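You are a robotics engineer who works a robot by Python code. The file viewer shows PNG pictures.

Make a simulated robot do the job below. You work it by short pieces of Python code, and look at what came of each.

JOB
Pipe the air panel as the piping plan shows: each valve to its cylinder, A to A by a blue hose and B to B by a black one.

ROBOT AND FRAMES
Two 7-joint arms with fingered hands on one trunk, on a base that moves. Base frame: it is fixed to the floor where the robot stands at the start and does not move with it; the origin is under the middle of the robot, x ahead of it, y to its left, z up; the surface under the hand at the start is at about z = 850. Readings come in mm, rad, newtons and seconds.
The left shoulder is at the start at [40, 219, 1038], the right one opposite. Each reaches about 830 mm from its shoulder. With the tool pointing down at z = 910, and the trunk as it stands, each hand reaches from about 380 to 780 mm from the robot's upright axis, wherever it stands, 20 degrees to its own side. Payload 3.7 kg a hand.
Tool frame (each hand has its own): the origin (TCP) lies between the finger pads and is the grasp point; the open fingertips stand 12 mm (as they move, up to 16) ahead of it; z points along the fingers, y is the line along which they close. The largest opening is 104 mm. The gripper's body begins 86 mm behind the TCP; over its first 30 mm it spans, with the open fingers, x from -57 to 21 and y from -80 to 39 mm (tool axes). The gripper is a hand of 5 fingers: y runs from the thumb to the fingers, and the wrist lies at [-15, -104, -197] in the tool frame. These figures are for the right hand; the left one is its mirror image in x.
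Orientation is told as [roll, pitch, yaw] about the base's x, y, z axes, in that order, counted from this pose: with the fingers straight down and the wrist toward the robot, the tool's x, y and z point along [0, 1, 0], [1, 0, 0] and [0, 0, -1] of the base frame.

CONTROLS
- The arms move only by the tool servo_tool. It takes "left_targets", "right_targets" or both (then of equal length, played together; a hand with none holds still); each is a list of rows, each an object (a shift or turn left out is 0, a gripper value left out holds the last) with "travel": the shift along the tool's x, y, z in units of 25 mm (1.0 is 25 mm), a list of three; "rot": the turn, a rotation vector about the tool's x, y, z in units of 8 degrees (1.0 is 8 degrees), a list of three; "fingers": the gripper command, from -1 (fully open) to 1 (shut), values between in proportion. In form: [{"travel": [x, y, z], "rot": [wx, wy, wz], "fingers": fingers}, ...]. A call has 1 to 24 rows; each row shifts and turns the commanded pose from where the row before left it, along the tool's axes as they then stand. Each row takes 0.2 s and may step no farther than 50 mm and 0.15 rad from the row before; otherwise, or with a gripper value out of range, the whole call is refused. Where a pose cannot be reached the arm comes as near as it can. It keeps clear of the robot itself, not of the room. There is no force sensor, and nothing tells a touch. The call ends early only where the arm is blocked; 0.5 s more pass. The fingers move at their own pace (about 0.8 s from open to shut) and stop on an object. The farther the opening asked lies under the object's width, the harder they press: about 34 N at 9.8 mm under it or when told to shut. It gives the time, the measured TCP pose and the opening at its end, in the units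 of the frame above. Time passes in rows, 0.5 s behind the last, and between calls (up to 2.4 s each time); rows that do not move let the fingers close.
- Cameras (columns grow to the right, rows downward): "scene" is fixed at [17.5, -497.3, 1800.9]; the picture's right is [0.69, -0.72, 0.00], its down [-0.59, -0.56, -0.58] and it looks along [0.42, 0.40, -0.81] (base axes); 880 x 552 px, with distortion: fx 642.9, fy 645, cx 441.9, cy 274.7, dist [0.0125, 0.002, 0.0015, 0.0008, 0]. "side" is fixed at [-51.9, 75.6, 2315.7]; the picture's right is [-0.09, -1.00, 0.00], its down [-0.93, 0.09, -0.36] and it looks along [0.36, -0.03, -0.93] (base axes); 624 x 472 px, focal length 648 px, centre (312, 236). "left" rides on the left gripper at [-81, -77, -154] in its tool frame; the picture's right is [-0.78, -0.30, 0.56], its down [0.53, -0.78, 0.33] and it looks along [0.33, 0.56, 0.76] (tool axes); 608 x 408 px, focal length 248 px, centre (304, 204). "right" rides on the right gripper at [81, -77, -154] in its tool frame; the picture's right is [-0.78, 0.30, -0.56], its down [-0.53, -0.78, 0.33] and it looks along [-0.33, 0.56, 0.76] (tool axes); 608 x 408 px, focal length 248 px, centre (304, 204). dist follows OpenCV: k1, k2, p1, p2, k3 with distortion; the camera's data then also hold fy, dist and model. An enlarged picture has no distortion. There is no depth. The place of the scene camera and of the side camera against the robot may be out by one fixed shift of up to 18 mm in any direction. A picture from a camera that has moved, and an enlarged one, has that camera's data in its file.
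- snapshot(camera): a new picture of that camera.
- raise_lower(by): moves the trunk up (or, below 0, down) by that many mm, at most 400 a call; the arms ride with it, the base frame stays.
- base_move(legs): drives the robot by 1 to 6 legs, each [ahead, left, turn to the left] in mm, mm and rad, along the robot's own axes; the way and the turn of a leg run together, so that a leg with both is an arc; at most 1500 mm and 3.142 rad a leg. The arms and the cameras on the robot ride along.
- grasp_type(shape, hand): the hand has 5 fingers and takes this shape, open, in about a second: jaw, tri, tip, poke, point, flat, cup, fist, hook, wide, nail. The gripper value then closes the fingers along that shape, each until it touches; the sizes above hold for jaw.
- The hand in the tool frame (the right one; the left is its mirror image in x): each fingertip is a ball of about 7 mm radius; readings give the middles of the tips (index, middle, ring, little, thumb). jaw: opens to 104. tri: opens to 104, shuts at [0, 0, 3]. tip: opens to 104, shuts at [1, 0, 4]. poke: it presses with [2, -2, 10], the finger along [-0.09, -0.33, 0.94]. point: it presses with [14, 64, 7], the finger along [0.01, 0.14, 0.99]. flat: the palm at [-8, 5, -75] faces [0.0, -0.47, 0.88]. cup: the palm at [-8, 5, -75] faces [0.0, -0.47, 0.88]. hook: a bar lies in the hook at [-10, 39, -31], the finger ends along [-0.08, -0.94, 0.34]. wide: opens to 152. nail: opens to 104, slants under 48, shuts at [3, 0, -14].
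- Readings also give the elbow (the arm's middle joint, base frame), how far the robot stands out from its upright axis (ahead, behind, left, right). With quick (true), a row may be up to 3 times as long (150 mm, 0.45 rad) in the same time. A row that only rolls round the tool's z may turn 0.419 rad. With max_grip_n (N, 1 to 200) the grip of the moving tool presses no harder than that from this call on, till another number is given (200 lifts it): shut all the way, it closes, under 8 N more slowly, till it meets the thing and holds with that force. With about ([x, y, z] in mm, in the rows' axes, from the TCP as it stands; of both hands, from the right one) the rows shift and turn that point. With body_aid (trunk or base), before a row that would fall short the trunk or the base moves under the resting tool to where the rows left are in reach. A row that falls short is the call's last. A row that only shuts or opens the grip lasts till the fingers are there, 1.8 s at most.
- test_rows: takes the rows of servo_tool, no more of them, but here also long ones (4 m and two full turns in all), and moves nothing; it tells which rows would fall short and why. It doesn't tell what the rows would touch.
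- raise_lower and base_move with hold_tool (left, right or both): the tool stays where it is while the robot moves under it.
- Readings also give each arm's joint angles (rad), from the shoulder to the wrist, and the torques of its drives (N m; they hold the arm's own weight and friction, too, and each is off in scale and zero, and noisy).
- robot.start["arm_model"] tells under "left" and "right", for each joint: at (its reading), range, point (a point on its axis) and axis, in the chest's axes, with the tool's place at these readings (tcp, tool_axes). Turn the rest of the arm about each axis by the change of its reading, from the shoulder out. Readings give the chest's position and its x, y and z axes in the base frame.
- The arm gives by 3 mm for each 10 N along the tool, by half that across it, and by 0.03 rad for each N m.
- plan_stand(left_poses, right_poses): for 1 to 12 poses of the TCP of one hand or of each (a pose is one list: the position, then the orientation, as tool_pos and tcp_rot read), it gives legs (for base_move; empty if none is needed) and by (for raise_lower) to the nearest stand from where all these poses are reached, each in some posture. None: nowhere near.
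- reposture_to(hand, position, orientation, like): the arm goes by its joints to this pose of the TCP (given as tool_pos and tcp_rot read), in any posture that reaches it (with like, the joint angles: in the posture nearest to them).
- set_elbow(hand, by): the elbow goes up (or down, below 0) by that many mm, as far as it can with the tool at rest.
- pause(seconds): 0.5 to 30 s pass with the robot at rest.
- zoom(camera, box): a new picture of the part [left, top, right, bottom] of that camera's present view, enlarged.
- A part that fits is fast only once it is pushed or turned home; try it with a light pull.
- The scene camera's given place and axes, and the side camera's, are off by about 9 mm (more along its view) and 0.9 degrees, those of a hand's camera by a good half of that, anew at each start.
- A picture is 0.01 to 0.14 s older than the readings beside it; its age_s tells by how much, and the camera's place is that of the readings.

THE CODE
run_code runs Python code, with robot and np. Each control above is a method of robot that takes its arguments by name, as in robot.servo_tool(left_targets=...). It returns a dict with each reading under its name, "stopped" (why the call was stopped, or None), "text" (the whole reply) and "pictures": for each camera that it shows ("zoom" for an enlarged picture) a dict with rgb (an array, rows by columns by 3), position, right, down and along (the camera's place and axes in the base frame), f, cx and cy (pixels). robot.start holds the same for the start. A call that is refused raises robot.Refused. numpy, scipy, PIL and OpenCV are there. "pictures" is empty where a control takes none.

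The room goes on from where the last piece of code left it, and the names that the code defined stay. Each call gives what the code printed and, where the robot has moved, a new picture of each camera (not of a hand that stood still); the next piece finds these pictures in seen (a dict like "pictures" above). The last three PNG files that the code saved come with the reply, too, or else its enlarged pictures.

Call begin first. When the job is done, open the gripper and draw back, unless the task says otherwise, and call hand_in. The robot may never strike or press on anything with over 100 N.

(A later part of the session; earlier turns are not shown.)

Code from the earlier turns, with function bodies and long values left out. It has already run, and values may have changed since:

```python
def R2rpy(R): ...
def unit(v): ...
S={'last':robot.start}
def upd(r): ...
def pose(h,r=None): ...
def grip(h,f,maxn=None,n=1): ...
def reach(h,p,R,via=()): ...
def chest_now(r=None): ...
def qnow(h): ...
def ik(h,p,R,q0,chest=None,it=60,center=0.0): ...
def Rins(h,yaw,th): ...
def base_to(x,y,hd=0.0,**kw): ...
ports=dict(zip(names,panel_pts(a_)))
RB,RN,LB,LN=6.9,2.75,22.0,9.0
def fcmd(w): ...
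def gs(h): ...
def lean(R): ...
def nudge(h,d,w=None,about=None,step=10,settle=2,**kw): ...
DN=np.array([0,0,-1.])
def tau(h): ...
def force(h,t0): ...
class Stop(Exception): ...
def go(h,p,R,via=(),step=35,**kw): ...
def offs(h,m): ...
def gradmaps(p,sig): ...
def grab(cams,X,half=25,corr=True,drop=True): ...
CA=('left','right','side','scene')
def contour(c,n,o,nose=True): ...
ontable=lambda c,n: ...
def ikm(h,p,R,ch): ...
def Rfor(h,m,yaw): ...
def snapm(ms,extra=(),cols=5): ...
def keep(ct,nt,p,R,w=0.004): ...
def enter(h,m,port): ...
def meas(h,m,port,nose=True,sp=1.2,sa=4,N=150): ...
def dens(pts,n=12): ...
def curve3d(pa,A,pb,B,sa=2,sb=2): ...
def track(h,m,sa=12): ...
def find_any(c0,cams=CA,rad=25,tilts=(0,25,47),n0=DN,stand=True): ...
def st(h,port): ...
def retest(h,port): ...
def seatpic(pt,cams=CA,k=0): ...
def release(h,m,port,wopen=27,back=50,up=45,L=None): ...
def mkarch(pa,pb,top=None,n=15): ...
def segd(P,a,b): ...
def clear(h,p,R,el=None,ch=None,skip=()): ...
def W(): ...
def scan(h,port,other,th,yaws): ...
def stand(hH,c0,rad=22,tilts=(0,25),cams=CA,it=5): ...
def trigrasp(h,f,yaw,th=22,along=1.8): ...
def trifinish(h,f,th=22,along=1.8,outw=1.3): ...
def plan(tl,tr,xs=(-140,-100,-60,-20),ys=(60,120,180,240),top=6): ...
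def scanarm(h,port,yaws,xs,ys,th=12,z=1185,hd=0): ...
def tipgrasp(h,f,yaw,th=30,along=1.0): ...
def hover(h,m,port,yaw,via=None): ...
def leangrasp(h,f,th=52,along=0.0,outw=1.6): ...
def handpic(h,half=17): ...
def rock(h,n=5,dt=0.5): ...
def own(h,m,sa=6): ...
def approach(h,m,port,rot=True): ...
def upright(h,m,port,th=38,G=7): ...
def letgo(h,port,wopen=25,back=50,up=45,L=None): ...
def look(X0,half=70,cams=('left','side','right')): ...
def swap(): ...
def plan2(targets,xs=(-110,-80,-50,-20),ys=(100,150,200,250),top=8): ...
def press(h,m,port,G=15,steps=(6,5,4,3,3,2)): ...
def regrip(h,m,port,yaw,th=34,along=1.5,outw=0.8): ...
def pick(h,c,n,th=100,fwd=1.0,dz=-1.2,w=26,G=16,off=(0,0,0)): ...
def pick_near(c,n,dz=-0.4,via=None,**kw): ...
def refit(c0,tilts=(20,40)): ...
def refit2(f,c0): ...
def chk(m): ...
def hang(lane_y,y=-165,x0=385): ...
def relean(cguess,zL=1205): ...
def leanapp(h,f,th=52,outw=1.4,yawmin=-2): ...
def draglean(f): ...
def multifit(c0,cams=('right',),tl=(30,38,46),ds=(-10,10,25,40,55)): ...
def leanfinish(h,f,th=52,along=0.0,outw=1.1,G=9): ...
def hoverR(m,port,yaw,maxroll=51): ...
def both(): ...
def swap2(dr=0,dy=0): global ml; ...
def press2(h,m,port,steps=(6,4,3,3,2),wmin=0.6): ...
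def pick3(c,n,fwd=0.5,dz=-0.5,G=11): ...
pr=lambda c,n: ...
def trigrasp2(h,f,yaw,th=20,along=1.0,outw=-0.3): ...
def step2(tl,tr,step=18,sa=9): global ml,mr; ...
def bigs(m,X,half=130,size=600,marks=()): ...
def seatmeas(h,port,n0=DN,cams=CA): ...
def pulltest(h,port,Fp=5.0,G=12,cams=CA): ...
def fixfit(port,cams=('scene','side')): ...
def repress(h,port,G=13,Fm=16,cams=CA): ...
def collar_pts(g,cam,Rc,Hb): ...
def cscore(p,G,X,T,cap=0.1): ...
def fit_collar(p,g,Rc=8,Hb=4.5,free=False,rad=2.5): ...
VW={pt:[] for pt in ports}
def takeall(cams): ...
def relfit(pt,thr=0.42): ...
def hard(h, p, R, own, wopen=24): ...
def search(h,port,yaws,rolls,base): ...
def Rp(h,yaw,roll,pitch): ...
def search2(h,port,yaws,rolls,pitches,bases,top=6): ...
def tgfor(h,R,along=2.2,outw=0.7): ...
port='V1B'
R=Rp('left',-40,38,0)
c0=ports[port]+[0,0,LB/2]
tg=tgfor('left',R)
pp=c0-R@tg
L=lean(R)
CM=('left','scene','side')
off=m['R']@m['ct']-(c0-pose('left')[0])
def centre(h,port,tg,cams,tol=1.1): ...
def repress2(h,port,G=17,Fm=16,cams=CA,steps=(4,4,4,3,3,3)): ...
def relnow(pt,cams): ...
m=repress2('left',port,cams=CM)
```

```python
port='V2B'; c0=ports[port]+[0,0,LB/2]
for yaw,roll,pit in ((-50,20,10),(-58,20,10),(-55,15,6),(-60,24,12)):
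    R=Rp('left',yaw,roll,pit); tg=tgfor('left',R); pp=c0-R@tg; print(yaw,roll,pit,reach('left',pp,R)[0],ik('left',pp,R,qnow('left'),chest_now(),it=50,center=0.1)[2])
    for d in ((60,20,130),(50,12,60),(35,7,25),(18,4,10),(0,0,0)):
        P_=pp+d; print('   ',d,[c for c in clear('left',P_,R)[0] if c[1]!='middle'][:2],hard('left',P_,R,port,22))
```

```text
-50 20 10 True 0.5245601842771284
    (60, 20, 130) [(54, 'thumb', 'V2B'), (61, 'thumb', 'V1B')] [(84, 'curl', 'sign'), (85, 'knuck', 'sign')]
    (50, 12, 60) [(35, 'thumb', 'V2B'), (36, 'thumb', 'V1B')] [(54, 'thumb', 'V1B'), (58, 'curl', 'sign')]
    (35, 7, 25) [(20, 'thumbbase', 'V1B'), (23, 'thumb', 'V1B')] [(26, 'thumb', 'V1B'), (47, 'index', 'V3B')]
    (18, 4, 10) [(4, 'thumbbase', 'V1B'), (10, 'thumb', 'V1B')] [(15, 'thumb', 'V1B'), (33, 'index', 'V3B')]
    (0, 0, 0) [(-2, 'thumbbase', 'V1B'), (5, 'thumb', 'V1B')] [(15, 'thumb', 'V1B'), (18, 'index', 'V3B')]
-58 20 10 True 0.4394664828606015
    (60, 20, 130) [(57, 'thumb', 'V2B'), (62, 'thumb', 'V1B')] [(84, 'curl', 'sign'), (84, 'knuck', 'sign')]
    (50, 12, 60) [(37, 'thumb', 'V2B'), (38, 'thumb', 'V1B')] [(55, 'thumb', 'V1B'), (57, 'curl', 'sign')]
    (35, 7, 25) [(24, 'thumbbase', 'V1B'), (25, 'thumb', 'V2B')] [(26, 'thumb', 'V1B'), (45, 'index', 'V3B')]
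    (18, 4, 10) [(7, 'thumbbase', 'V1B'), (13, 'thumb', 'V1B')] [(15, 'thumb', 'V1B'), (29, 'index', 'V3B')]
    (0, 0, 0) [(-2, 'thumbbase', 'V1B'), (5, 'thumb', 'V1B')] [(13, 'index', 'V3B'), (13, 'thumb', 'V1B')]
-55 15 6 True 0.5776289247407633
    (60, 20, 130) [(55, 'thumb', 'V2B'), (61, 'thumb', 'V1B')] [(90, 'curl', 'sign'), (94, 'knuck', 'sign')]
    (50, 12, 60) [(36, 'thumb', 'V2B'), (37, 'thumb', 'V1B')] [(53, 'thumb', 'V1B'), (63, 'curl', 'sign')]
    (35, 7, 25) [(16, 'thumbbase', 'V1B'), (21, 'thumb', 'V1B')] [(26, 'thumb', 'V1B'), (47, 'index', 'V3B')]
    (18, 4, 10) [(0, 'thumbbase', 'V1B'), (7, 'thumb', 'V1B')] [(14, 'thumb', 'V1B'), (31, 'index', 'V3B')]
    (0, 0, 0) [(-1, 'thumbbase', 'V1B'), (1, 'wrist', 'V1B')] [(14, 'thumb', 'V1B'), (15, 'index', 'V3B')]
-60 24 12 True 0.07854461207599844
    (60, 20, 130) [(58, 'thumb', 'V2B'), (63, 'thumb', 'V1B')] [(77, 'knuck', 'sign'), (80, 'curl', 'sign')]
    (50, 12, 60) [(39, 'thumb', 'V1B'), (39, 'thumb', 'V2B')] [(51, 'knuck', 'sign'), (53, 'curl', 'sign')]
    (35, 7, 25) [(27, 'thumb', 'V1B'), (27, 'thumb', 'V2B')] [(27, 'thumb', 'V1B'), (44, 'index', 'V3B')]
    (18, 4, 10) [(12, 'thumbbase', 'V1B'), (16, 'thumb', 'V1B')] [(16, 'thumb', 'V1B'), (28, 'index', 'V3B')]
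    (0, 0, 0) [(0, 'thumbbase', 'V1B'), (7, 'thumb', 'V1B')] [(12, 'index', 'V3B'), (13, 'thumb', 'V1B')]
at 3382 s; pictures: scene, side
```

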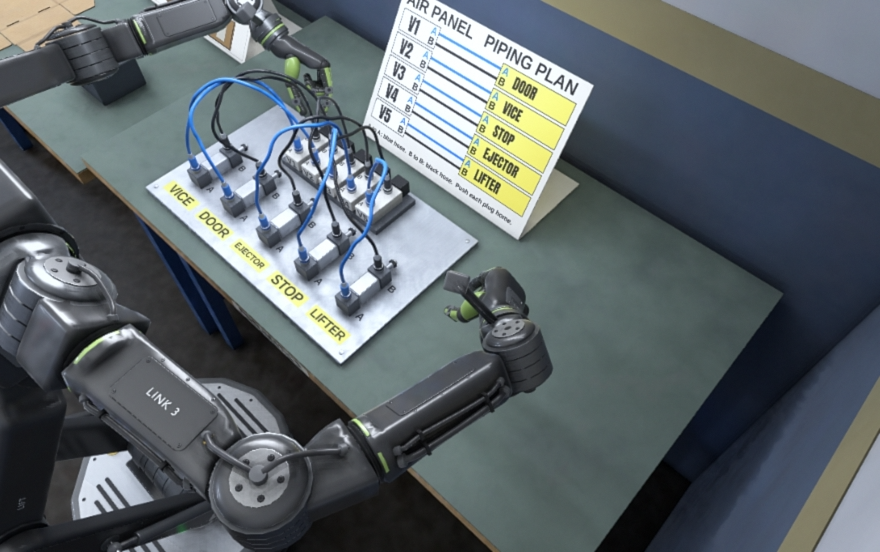

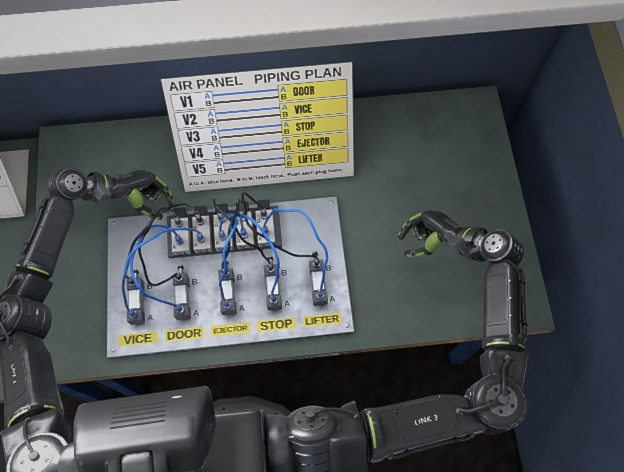

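```python
R=Rp('left',-52,20,8); tg=tgfor('left',R); pp=c0-R@tg
p,R0=pose('left')
go('left',pp+[50,12,60],R,via=[(p+[25,5,50],R0),(pp+[55,35,90],R)],step=14); print(S['last']['left_elbow'])
go('left',pp+[12,3,7],R,via=[(pp+[35,7,25],R)],step=6)
m=centre('left',port,tg,CM); print(tg); bigs(m,c0,half=140,size=500)
```

```text
left hand would fall short: row 4 (row 4: the arm is stretched; short by 15.0 mm and 0.0 rad; no clear posture reaches the last pose from here; it does with the base 100.0 mm ahead and 0.0 to the left; it does with the tool turned by [-0.052, -0.244, -0.087] rad about the base axes; with body_aid the robot looks for a place from which the rows are in reach)
Traceback (most recent call last):
  File "code414", line 3, in <module>
    go('left',pp+[50,12,60],R,via=[(p+[25,5,50],R0),(pp+[55,35,90],R)],step=14); print(S['last']['left_elbow'])
    ~~^^^^^^^^^^^^^^^^^^^^^^^^^^^^^^^^^^^^^^^^^^^^^^^^^^^^^^^^^^^^^^^^^^^^^^^^^
  File "code59", line 5, in go
    if not ok: print(t.split('\n')[0]); raise Stop('reach '+h)
                                        ^^^^^^^^^^^^^^^^^^^^^^
Stop: reach left
at 3382 s; pictures: scene, side
```

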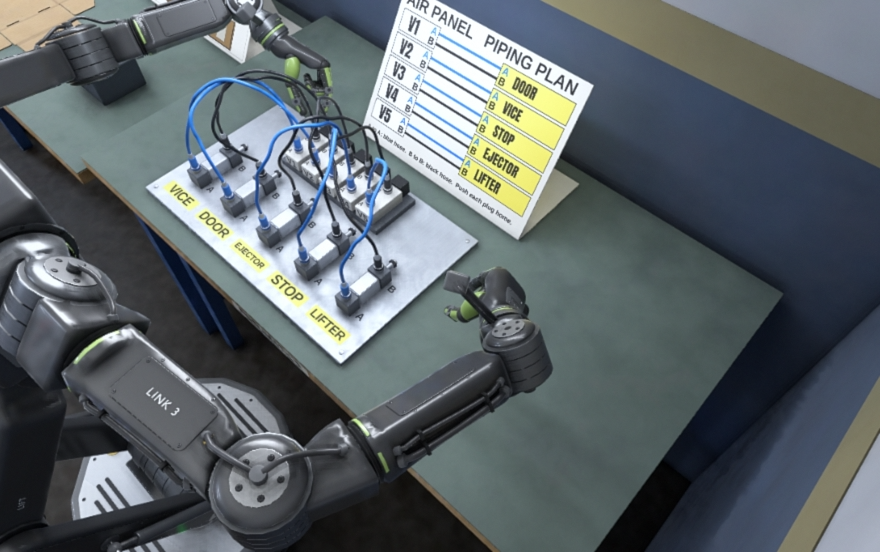

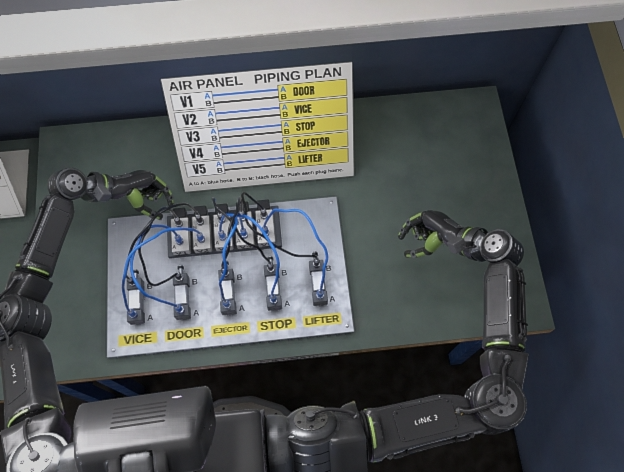

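```python
Rv=Rp('left',-48,18,0); Rv2=Rp('left',-50,19,3)
for d,RR in (((50,40,85),Rv),((42,10,55),Rv),((30,6,25),Rv2),((12,3,7),R)):
    P_=pp+d; print('   ',d,reach('left',P_,RR)[0],[c for c in clear('left',P_,RR)[0] if c[1]!='middle'][:2],hard('left',P_,RR,port,22))
go('left',pp+[42,10,55],Rv,via=[(p+[22,5,45],R0),(pp+[50,40,85],Rv)],step=14); print(S['last']['left_elbow'])
go('left',pp+[12,3,7],R,via=[(pp+[30,6,25],Rv2)],step=6)
m=centre('left',port,tg,CM); print(tg); bigs(m,c0,half=140,size=500)
```

```text
(50, 40, 85) False [(40, 'index', 'V2B'), (42, 'thumb', 'V1B')] [(33, 'palm', 'sign'), (40, 'knuck', 'sign')]
    (42, 10, 55) False [(30, 'index', 'V2B'), (36, 'fore', 'V2A')] [(20, 'palm', 'sign'), (24, 'wrist', 'sign')]
    (30, 6, 25) False [(18, 'index', 'V2B'), (19, 'fore', 'V2A')] [(8, 'wrist', 'sign'), (13, 'palm', 'sign')]
    (12, 3, 7) True [(-2, 'thumbbase', 'V1B'), (5, 'thumb', 'V1B')] [(13, 'thumb', 'V1B'), (28, 'index', 'V3B')]
left hand would fall short: row 4, 5 (row 4: the arm is stretched; short by 9.0 mm and 0.175 rad; no clear posture reaches the last pose from here; it does with the base 100.0 mm ahead and 0.0 to the left; it does with the tool turned by [0.052, -0.524, 0.052] rad about the base axes; with body_aid the robot looks for a place from which the rows are in reach)
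Traceback (most recent call last):
  File "code415", line 4, in <module>
    go('left',pp+[42,10,55],Rv,via=[(p+[22,5,45],R0),(pp+[50,40,85],Rv)],step=14); print(S['last']['left_elbow'])
    ~~^^^^^^^^^^^^^^^^^^^^^^^^^^^^^^^^^^^^^^^^^^^^^^^^^^^^^^^^^^^^^^^^^^^^^^^^^^^
  File "code59", line 5, in go
    if not ok: print(t.split('\n')[0]); raise Stop('reach '+h)
                                        ^^^^^^^^^^^^^^^^^^^^^^
Stop: reach left
at 3382 s; pictures: scene, side
```

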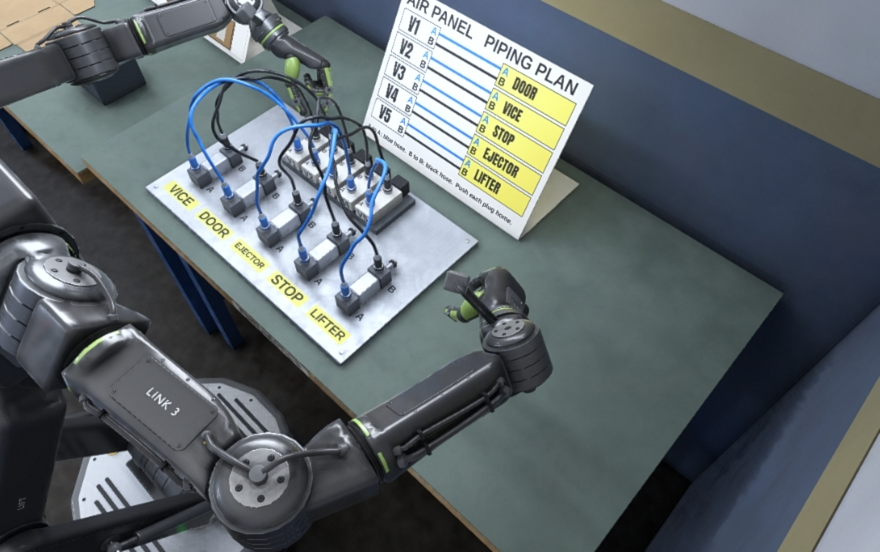

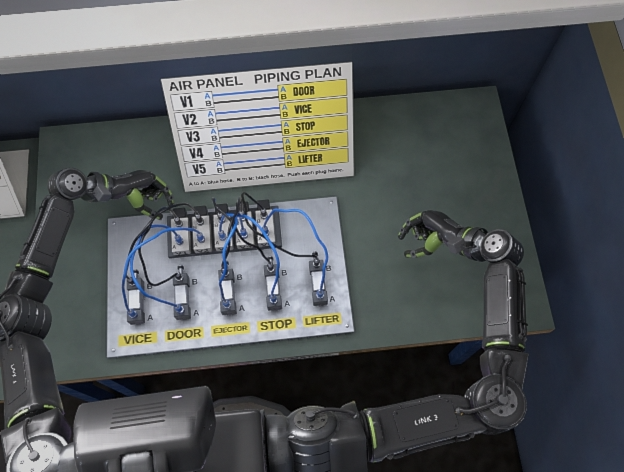

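```python
for a in ((-48,18,0),(-50,19,3),(-52,20,8),(-40,38,0)):
    RR=Rp('left',*a); print(a,np.degrees(R2rpy(RR)).round(1),'wrist',(RR@np.array([15,-104,-197.])).round(0))
print(np.degrees(R2rpy(Rv)),np.degrees(R2rpy(Rv2)),np.degrees(R2rpy(R)),np.degrees(R2rpy(R0)),pp,p)
```

```text
(-48, 18, 0) [-18.   0. -48.] wrist [157. 133.  86.]
(-50, 19, 3) [-17.5   1.1 -52.3] wrist [167. 119.  87.]
(-52, 20, 8) [-16.1   3.  -58.2] wrist [178.  97.  92.]
(-40, 38, 0) [-38.   0. -40.] wrist [148. 167.  10.]
[-18.   0. -48.] [-17.501   1.129 -52.326] [ 18.767  -5.525 -16.735] [0. 0. 0.] [538.756 286.597 928.301] [558.9 362.3 946.2]
at 3382 s; pictures: none, as the robot has not moved
```

```python
R0=np.array([[0,1,0],[1,0,0],[0,0,-1.]])
p,Rc_=pose('left'); print(np.degrees(R2rpy(Rc_)).round(1),np.degrees(R2rpy(pose('right')[1])).round(1))
R=Rp('left',-52,20,8); tg=tgfor('left',R); pp=c0-R@tg; print(np.degrees(R2rpy(R)).round(1),(R@np.array([15,-104,-197.])).round(0))
Ra=Rp('left',-48,18,0); Rb=Rp('left',-50,19,3)
for d,RR in (((50,40,85),Ra),((42,10,55),Ra),((30,6,25),Rb),((12,3,7),R),((0,0,0),R)):
    P_=pp+d; print('   ',d,reach('left',P_,RR)[0],[c for c in clear('left',P_,RR)[0] if c[1]!='middle'][:2],hard('left',P_,RR,port,22))
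```

```text
[-38.2  -0.1 -40.1] [39.9  0.1 10.1]
[-20.2   7.5 -54.8] [ 21. 112. 192.]
    (50, 40, 85) True [(32, 'thumb', 'V1B'), (44, 'thumbbase', 'V1B')] [(67, 'thumb', 'V1B'), (78, 'curl', 'sign')]
    (42, 10, 55) True [(19, 'thumbbase', 'V1B'), (25, 'thumb', 'V1B')] [(44, 'thumb', 'V1B'), (68, 'index', 'V3B')]
    (30, 6, 25) True [(7, 'thumbbase', 'V1B'), (14, 'thumb', 'V1B')] [(23, 'thumb', 'V1B'), (44, 'index', 'V3B')]
    (12, 3, 7) True [(-2, 'thumbbase', 'V1B'), (5, 'thumb', 'V1B')] [(13, 'thumb', 'V1B'), (28, 'index', 'V3B')]
    (0, 0, 0) True [(-3, 'thumbbase', 'V1B'), (4, 'thumb', 'V1B')] [(14, 'thumb', 'V1B'), (17, 'index', 'V3B')]
at 3382 s; pictures: scene, side
```

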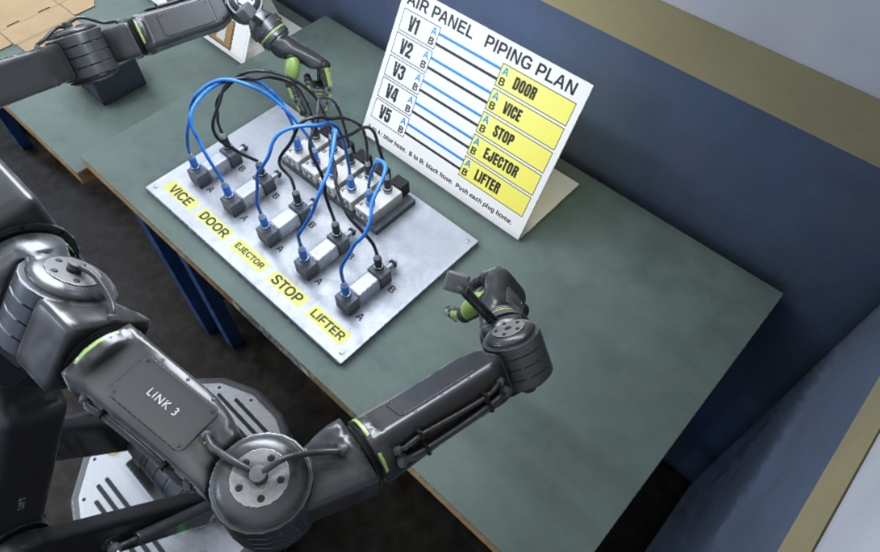

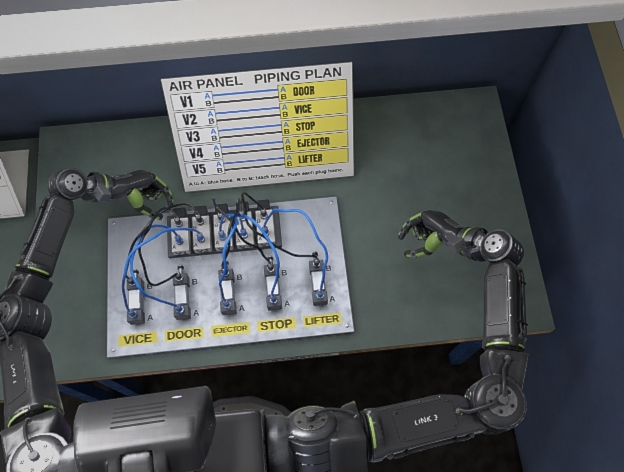

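```python
print(port,c0,tg,pp,p)
print(pose('left'))
go('left',pp+[42,10,55],Ra,via=[(p+[22,5,45],Rc_),(pp+[50,40,85],Ra)],step=14); go('left',pp+[12,3,7],R,via=[(pp+[30,6,25],Rb)],step=6)
print(pose('left'))
```

```text
V2B [536.157 286.215 923.213] [-0.405 -0.512  5.689] [538.756 286.597 928.301] [558.9 362.3 946.2]
(array([558.9, 362.3, 946.2]), array([[ 0.507,  0.765, -0.397],
       [ 0.6  , -0.644, -0.474],
       [-0.619,  0.002, -0.786]]))
(array([553.1, 288.6, 934.9]), array([[ 0.737,  0.578, -0.35 ],
       [ 0.584, -0.806, -0.1  ],
       [-0.34 , -0.131, -0.931]]))
at 3388 s; pictures: scene, left, side
```

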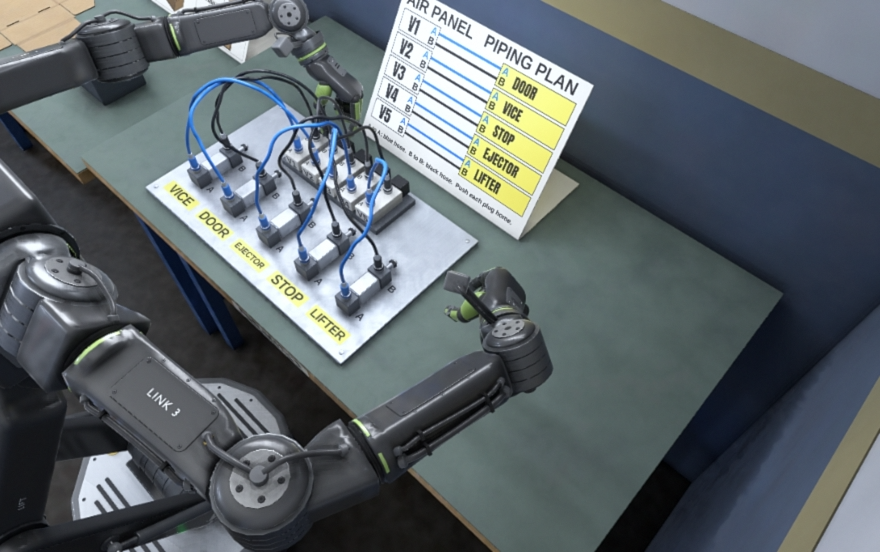

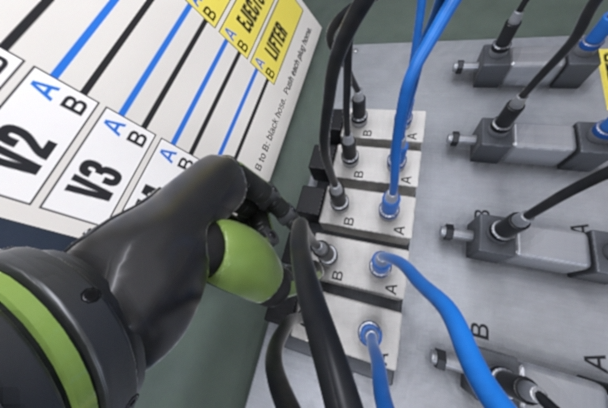

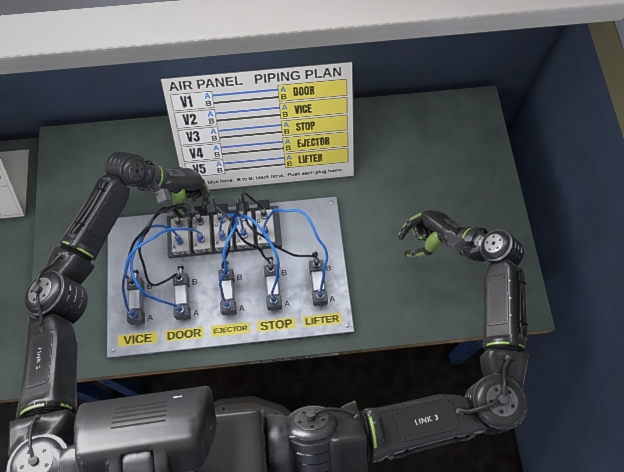

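```python
import inspect
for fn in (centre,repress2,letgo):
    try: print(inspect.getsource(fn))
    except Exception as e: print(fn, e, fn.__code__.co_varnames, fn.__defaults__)
m=centre('left',port,tg,CM); print(m); bigs(m,c0,half=140,size=500)
```

```text
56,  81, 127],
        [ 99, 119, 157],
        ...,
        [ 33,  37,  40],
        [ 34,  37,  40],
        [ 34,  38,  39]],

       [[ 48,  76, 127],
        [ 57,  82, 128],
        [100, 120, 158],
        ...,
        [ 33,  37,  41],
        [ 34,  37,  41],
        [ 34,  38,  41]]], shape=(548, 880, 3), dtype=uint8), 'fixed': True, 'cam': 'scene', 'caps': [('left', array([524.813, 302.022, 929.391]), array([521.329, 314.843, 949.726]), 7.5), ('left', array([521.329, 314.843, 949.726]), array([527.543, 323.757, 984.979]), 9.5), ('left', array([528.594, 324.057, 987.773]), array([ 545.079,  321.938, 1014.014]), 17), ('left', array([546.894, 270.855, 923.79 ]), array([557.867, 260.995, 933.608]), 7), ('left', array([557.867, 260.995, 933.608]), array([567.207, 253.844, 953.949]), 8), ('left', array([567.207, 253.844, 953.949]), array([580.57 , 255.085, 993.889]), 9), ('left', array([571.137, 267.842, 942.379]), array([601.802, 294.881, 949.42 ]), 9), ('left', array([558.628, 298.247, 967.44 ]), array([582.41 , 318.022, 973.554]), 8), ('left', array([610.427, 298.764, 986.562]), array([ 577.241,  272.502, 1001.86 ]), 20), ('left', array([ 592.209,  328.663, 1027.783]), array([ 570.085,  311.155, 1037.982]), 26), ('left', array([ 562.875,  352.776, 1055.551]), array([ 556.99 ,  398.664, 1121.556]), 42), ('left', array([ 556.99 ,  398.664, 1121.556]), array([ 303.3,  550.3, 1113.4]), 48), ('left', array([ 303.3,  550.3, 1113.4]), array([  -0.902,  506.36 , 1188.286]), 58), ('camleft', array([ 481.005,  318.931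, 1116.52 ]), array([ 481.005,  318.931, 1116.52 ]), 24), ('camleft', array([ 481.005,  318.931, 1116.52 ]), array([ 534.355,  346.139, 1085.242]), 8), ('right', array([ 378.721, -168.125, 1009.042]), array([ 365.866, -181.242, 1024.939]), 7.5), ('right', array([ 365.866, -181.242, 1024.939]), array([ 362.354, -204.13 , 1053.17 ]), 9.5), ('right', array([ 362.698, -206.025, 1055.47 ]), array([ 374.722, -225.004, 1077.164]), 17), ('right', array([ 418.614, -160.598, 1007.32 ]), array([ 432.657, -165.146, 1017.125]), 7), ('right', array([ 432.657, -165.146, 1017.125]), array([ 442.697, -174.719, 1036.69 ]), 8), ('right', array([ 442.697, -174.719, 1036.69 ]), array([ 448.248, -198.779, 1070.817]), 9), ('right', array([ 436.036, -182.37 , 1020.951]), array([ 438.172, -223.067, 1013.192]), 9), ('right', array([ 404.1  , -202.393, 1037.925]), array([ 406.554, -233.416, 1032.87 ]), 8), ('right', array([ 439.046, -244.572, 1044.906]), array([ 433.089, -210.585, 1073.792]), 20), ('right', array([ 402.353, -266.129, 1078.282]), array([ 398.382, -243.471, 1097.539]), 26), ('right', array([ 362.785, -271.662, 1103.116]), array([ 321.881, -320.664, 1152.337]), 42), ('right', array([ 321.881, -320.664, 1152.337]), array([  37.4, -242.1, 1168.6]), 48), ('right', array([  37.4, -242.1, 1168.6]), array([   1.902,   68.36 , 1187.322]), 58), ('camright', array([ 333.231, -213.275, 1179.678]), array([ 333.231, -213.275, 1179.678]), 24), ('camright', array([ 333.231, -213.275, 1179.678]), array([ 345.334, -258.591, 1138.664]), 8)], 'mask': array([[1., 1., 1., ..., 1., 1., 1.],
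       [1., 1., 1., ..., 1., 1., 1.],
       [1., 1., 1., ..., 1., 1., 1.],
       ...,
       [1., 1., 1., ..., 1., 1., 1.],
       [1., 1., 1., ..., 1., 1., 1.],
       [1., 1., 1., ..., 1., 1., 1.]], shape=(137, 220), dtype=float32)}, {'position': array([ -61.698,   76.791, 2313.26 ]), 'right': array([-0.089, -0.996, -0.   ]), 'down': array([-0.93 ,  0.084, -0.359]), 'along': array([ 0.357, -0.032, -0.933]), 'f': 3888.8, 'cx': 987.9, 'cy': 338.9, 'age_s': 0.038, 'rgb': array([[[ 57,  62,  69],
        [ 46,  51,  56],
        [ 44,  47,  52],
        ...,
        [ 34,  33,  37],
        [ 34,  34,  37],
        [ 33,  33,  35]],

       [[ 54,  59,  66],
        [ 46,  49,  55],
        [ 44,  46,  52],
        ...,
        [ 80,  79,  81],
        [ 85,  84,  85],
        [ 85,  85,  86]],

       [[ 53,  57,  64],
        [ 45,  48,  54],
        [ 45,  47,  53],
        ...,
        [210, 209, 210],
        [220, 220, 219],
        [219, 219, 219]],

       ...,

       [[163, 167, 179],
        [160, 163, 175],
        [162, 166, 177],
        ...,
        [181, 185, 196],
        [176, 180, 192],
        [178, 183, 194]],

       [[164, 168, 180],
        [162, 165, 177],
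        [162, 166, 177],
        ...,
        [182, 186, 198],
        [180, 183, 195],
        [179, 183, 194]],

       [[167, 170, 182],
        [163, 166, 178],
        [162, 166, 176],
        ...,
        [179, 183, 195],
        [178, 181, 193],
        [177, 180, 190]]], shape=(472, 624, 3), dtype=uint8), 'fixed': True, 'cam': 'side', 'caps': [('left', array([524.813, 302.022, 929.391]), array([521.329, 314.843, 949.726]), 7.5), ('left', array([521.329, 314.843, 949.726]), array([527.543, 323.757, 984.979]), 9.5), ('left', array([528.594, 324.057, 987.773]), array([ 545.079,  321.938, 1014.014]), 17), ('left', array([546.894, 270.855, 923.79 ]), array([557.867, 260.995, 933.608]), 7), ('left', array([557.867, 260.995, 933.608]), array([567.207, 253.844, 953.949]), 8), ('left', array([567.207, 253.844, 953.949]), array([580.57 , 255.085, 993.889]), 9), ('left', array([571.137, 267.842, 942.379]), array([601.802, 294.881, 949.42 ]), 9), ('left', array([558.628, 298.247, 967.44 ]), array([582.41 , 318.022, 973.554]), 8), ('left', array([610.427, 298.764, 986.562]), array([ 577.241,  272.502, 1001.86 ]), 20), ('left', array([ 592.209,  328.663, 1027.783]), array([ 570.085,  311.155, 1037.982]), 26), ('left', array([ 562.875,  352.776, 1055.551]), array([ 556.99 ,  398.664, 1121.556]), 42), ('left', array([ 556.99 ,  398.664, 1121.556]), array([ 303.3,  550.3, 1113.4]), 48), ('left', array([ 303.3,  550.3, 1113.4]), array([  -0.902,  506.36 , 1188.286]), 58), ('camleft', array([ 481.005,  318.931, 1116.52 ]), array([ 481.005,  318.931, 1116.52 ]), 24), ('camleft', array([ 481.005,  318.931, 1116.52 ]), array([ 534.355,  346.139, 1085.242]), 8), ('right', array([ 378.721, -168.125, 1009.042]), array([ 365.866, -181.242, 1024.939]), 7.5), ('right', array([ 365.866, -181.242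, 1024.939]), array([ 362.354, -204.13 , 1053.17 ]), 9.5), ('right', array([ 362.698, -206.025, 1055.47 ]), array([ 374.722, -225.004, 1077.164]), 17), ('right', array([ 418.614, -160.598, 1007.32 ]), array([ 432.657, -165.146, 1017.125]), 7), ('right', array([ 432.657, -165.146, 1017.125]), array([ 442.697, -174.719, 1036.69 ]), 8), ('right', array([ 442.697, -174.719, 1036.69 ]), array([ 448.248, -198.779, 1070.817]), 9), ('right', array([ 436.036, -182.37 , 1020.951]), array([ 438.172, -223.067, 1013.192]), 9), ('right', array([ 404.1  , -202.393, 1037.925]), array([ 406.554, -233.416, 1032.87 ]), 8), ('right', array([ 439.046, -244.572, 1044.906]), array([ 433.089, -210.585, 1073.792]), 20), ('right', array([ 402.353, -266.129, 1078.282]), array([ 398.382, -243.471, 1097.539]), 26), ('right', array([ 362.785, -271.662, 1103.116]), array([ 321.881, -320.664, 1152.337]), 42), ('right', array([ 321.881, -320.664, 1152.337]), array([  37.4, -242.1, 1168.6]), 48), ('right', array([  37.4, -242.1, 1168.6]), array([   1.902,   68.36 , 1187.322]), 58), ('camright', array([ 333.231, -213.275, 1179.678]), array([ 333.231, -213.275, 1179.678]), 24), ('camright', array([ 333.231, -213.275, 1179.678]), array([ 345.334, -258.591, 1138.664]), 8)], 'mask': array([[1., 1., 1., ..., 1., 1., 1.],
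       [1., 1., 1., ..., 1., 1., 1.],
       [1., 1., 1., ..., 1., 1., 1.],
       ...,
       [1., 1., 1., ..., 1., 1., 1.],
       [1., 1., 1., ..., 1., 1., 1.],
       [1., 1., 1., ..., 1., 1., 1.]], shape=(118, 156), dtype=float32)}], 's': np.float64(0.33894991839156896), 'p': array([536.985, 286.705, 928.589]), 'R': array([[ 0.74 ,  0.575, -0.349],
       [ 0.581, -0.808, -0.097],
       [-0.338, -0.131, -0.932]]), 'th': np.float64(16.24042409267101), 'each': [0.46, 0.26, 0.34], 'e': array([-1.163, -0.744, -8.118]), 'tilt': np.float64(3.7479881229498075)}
at 3391 s; pictures: scene, left, side, a.png
```

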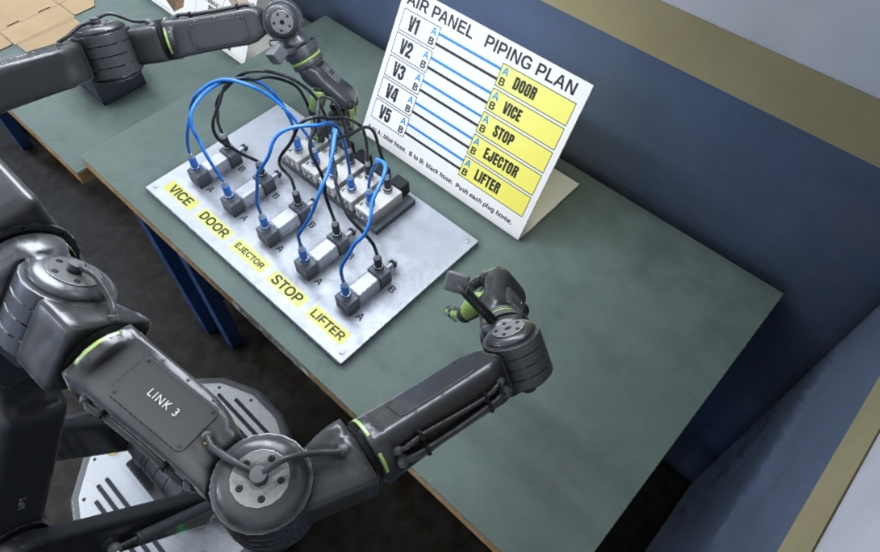

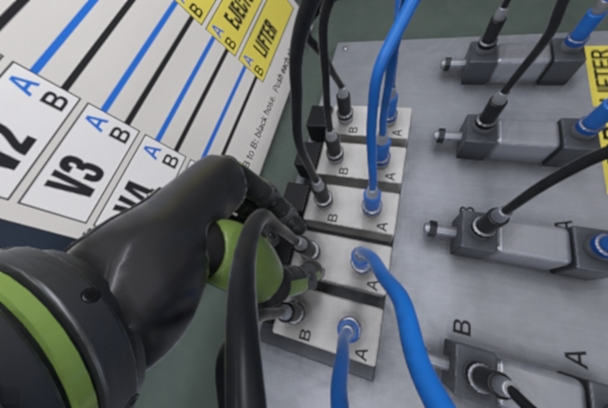

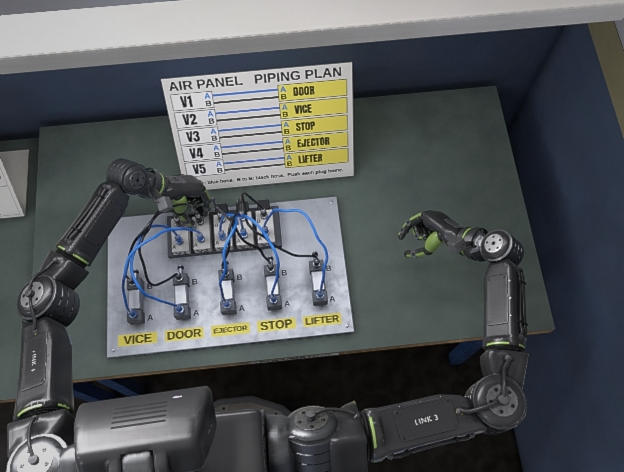

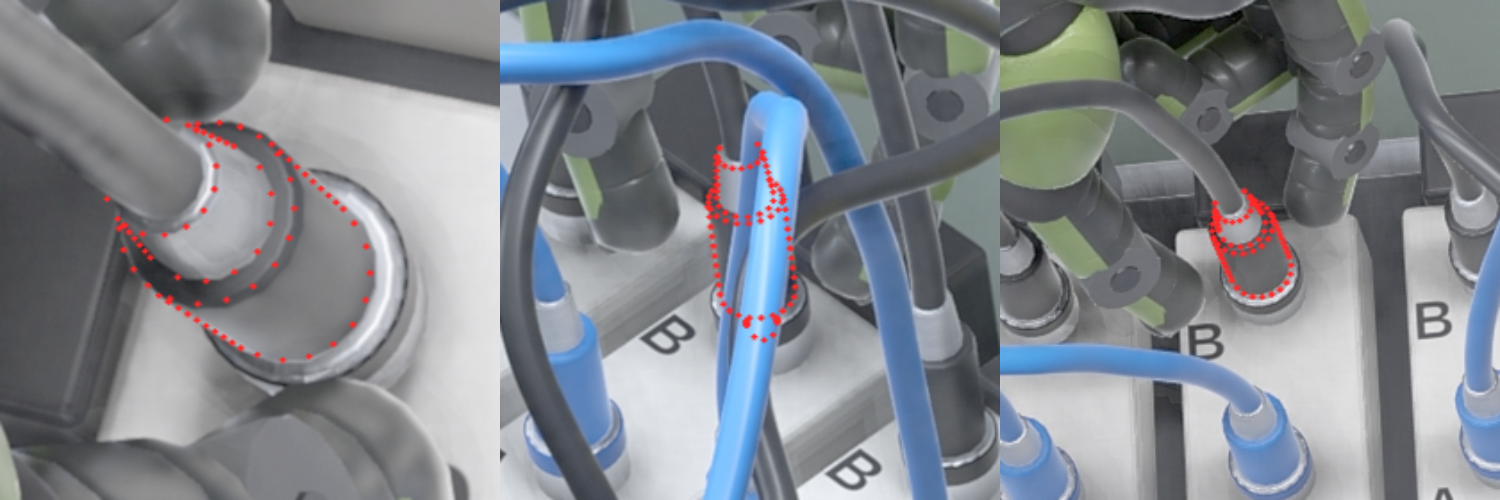

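```python
m=repress2('left',port,cams=CM); bigs(m,c0,half=140,size=500)
```

```text
V2B d [-0.4 -0.1  0.6] n [-0.042 -0.032] tilt 3.1 ct [ 0.8 -0.2  5.1] [0.36, 0.19, 0.27] hz 16.6
   plug vs pinch: along 1.6 outward -0.8 gap 24.2 w 8.7
V2B d [-0.1 -1.3 -1.4] n [-0.012  0.013] tilt 1.0 ct [ 0.1 -0.4  4.9] [0.32, 0.16, 0.25] hz 14.2
   F [-0.8 -3.2 -5.6]
   plug vs pinch: along 1.8 outward -0.8 gap 20.4 w 8.8
V2B d [-0.3 -1.   0.1] n [0.    0.051] tilt 2.9 ct [-0.7 -0.5  2.8] [0.35, 0.16, 0.37] hz 13.3
   F [-1.3 -3.4 -8.7]
   plug vs pinch: along 0.2 outward -1.3 gap 20.6 w 8.9
V2B d [-0.7 -0.5  0.5] n [0.013 0.053] tilt 3.1 ct [-0.9 -1.2  3.3] [0.31, 0.17, 0.36] hz 14.1
   F [ -2.2  -3.1 -12.2]
   plug vs pinch: along 0.6 outward -1.5 gap 21.2 w 9.5
V2B d [-1.4 -0.6  3. ] n [-0.002  0.004] tilt 0.2 ct [-0.5 -3.1 -0.9] [0.33, 0.17, 0.36] hz 12.6
   F [ -1.6  -0.5 -15. ]
   plug vs pinch: along -3.1 outward -1.3 gap 21.3 w 9.5
V2B d [-0.4 -0.2  0.6] n [-0.011  0.008] tilt 0.8 ct [ 0.3 -4.6  0.2] [0.2, 0.2, 0.37] hz 11.4
   F [ -1.1  -0.4 -16.3]
   plug vs pinch: along -2.9 outward -2.0 gap 20.9 w 10.0
at 3399 s; pictures: scene, left, side, a.png
```

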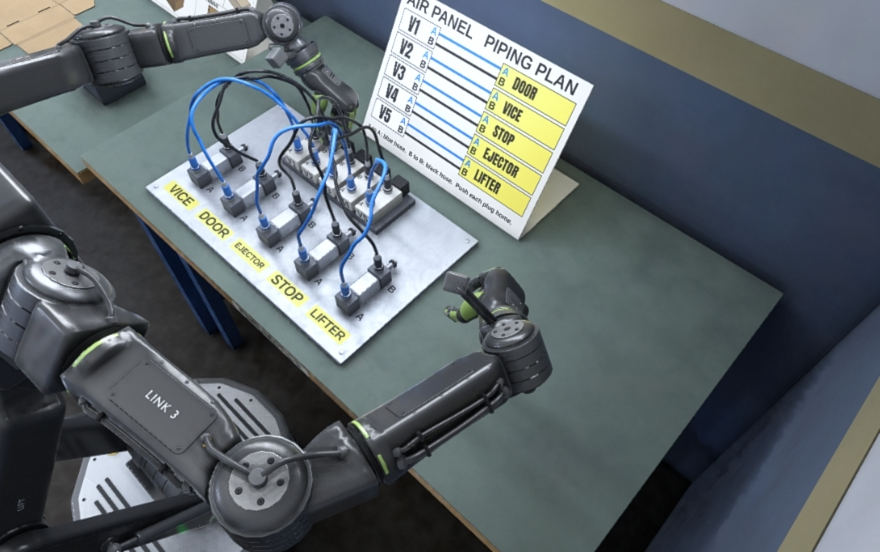

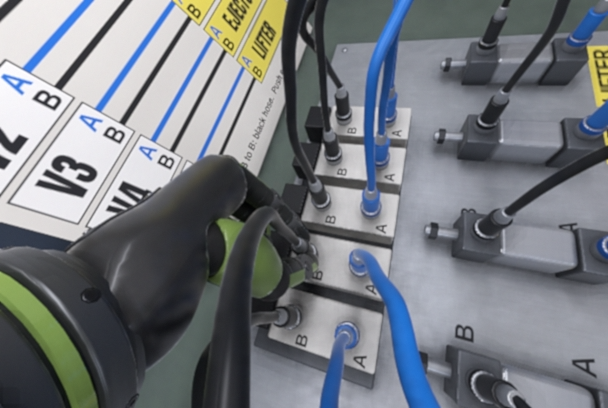

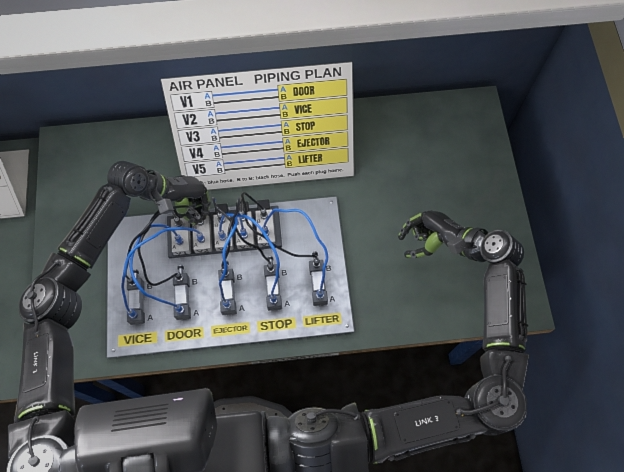

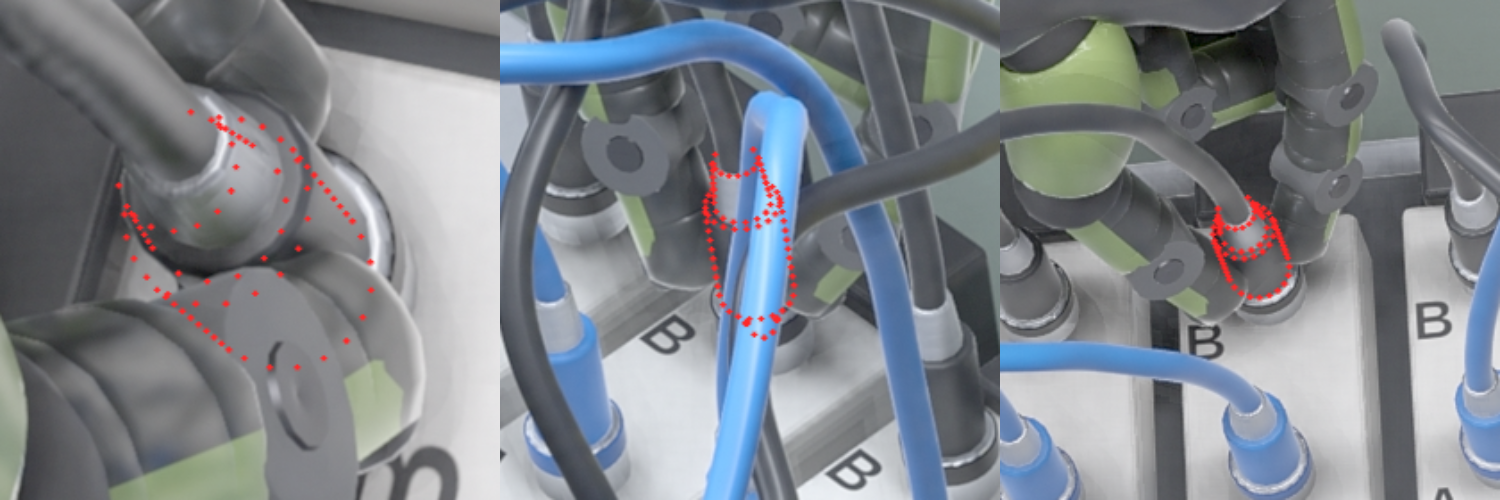

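```python
letgo('left',port,wopen=23,back=30,up=25,L=(1,0.2,0))
r=relnow(port,CA)
r2=fixfit(port)
print(pose('left'))
```

```text
rest [-1.6 -0.  -7.5]
V2B       dz 0.09 tilt 0.4 s 0.39 ['left 0.56', 'right 0.52', 'side 0.54', 'scene 0.36']
V2B fixed cams [-0.11  0.01 -0.13] n [-0.001 -0.   ] tilt 0.1 0.4 ['scene', 'side']
(array([566.2, 293.9, 944.2]), array([[ 0.74 ,  0.574, -0.352],
       [ 0.579, -0.809, -0.101],
       [-0.343, -0.13 , -0.93 ]]))
at 3403 s; pictures: scene, left, side, 7406_zoom.png, 7407_zoom.png, 7408_zoom.png
```

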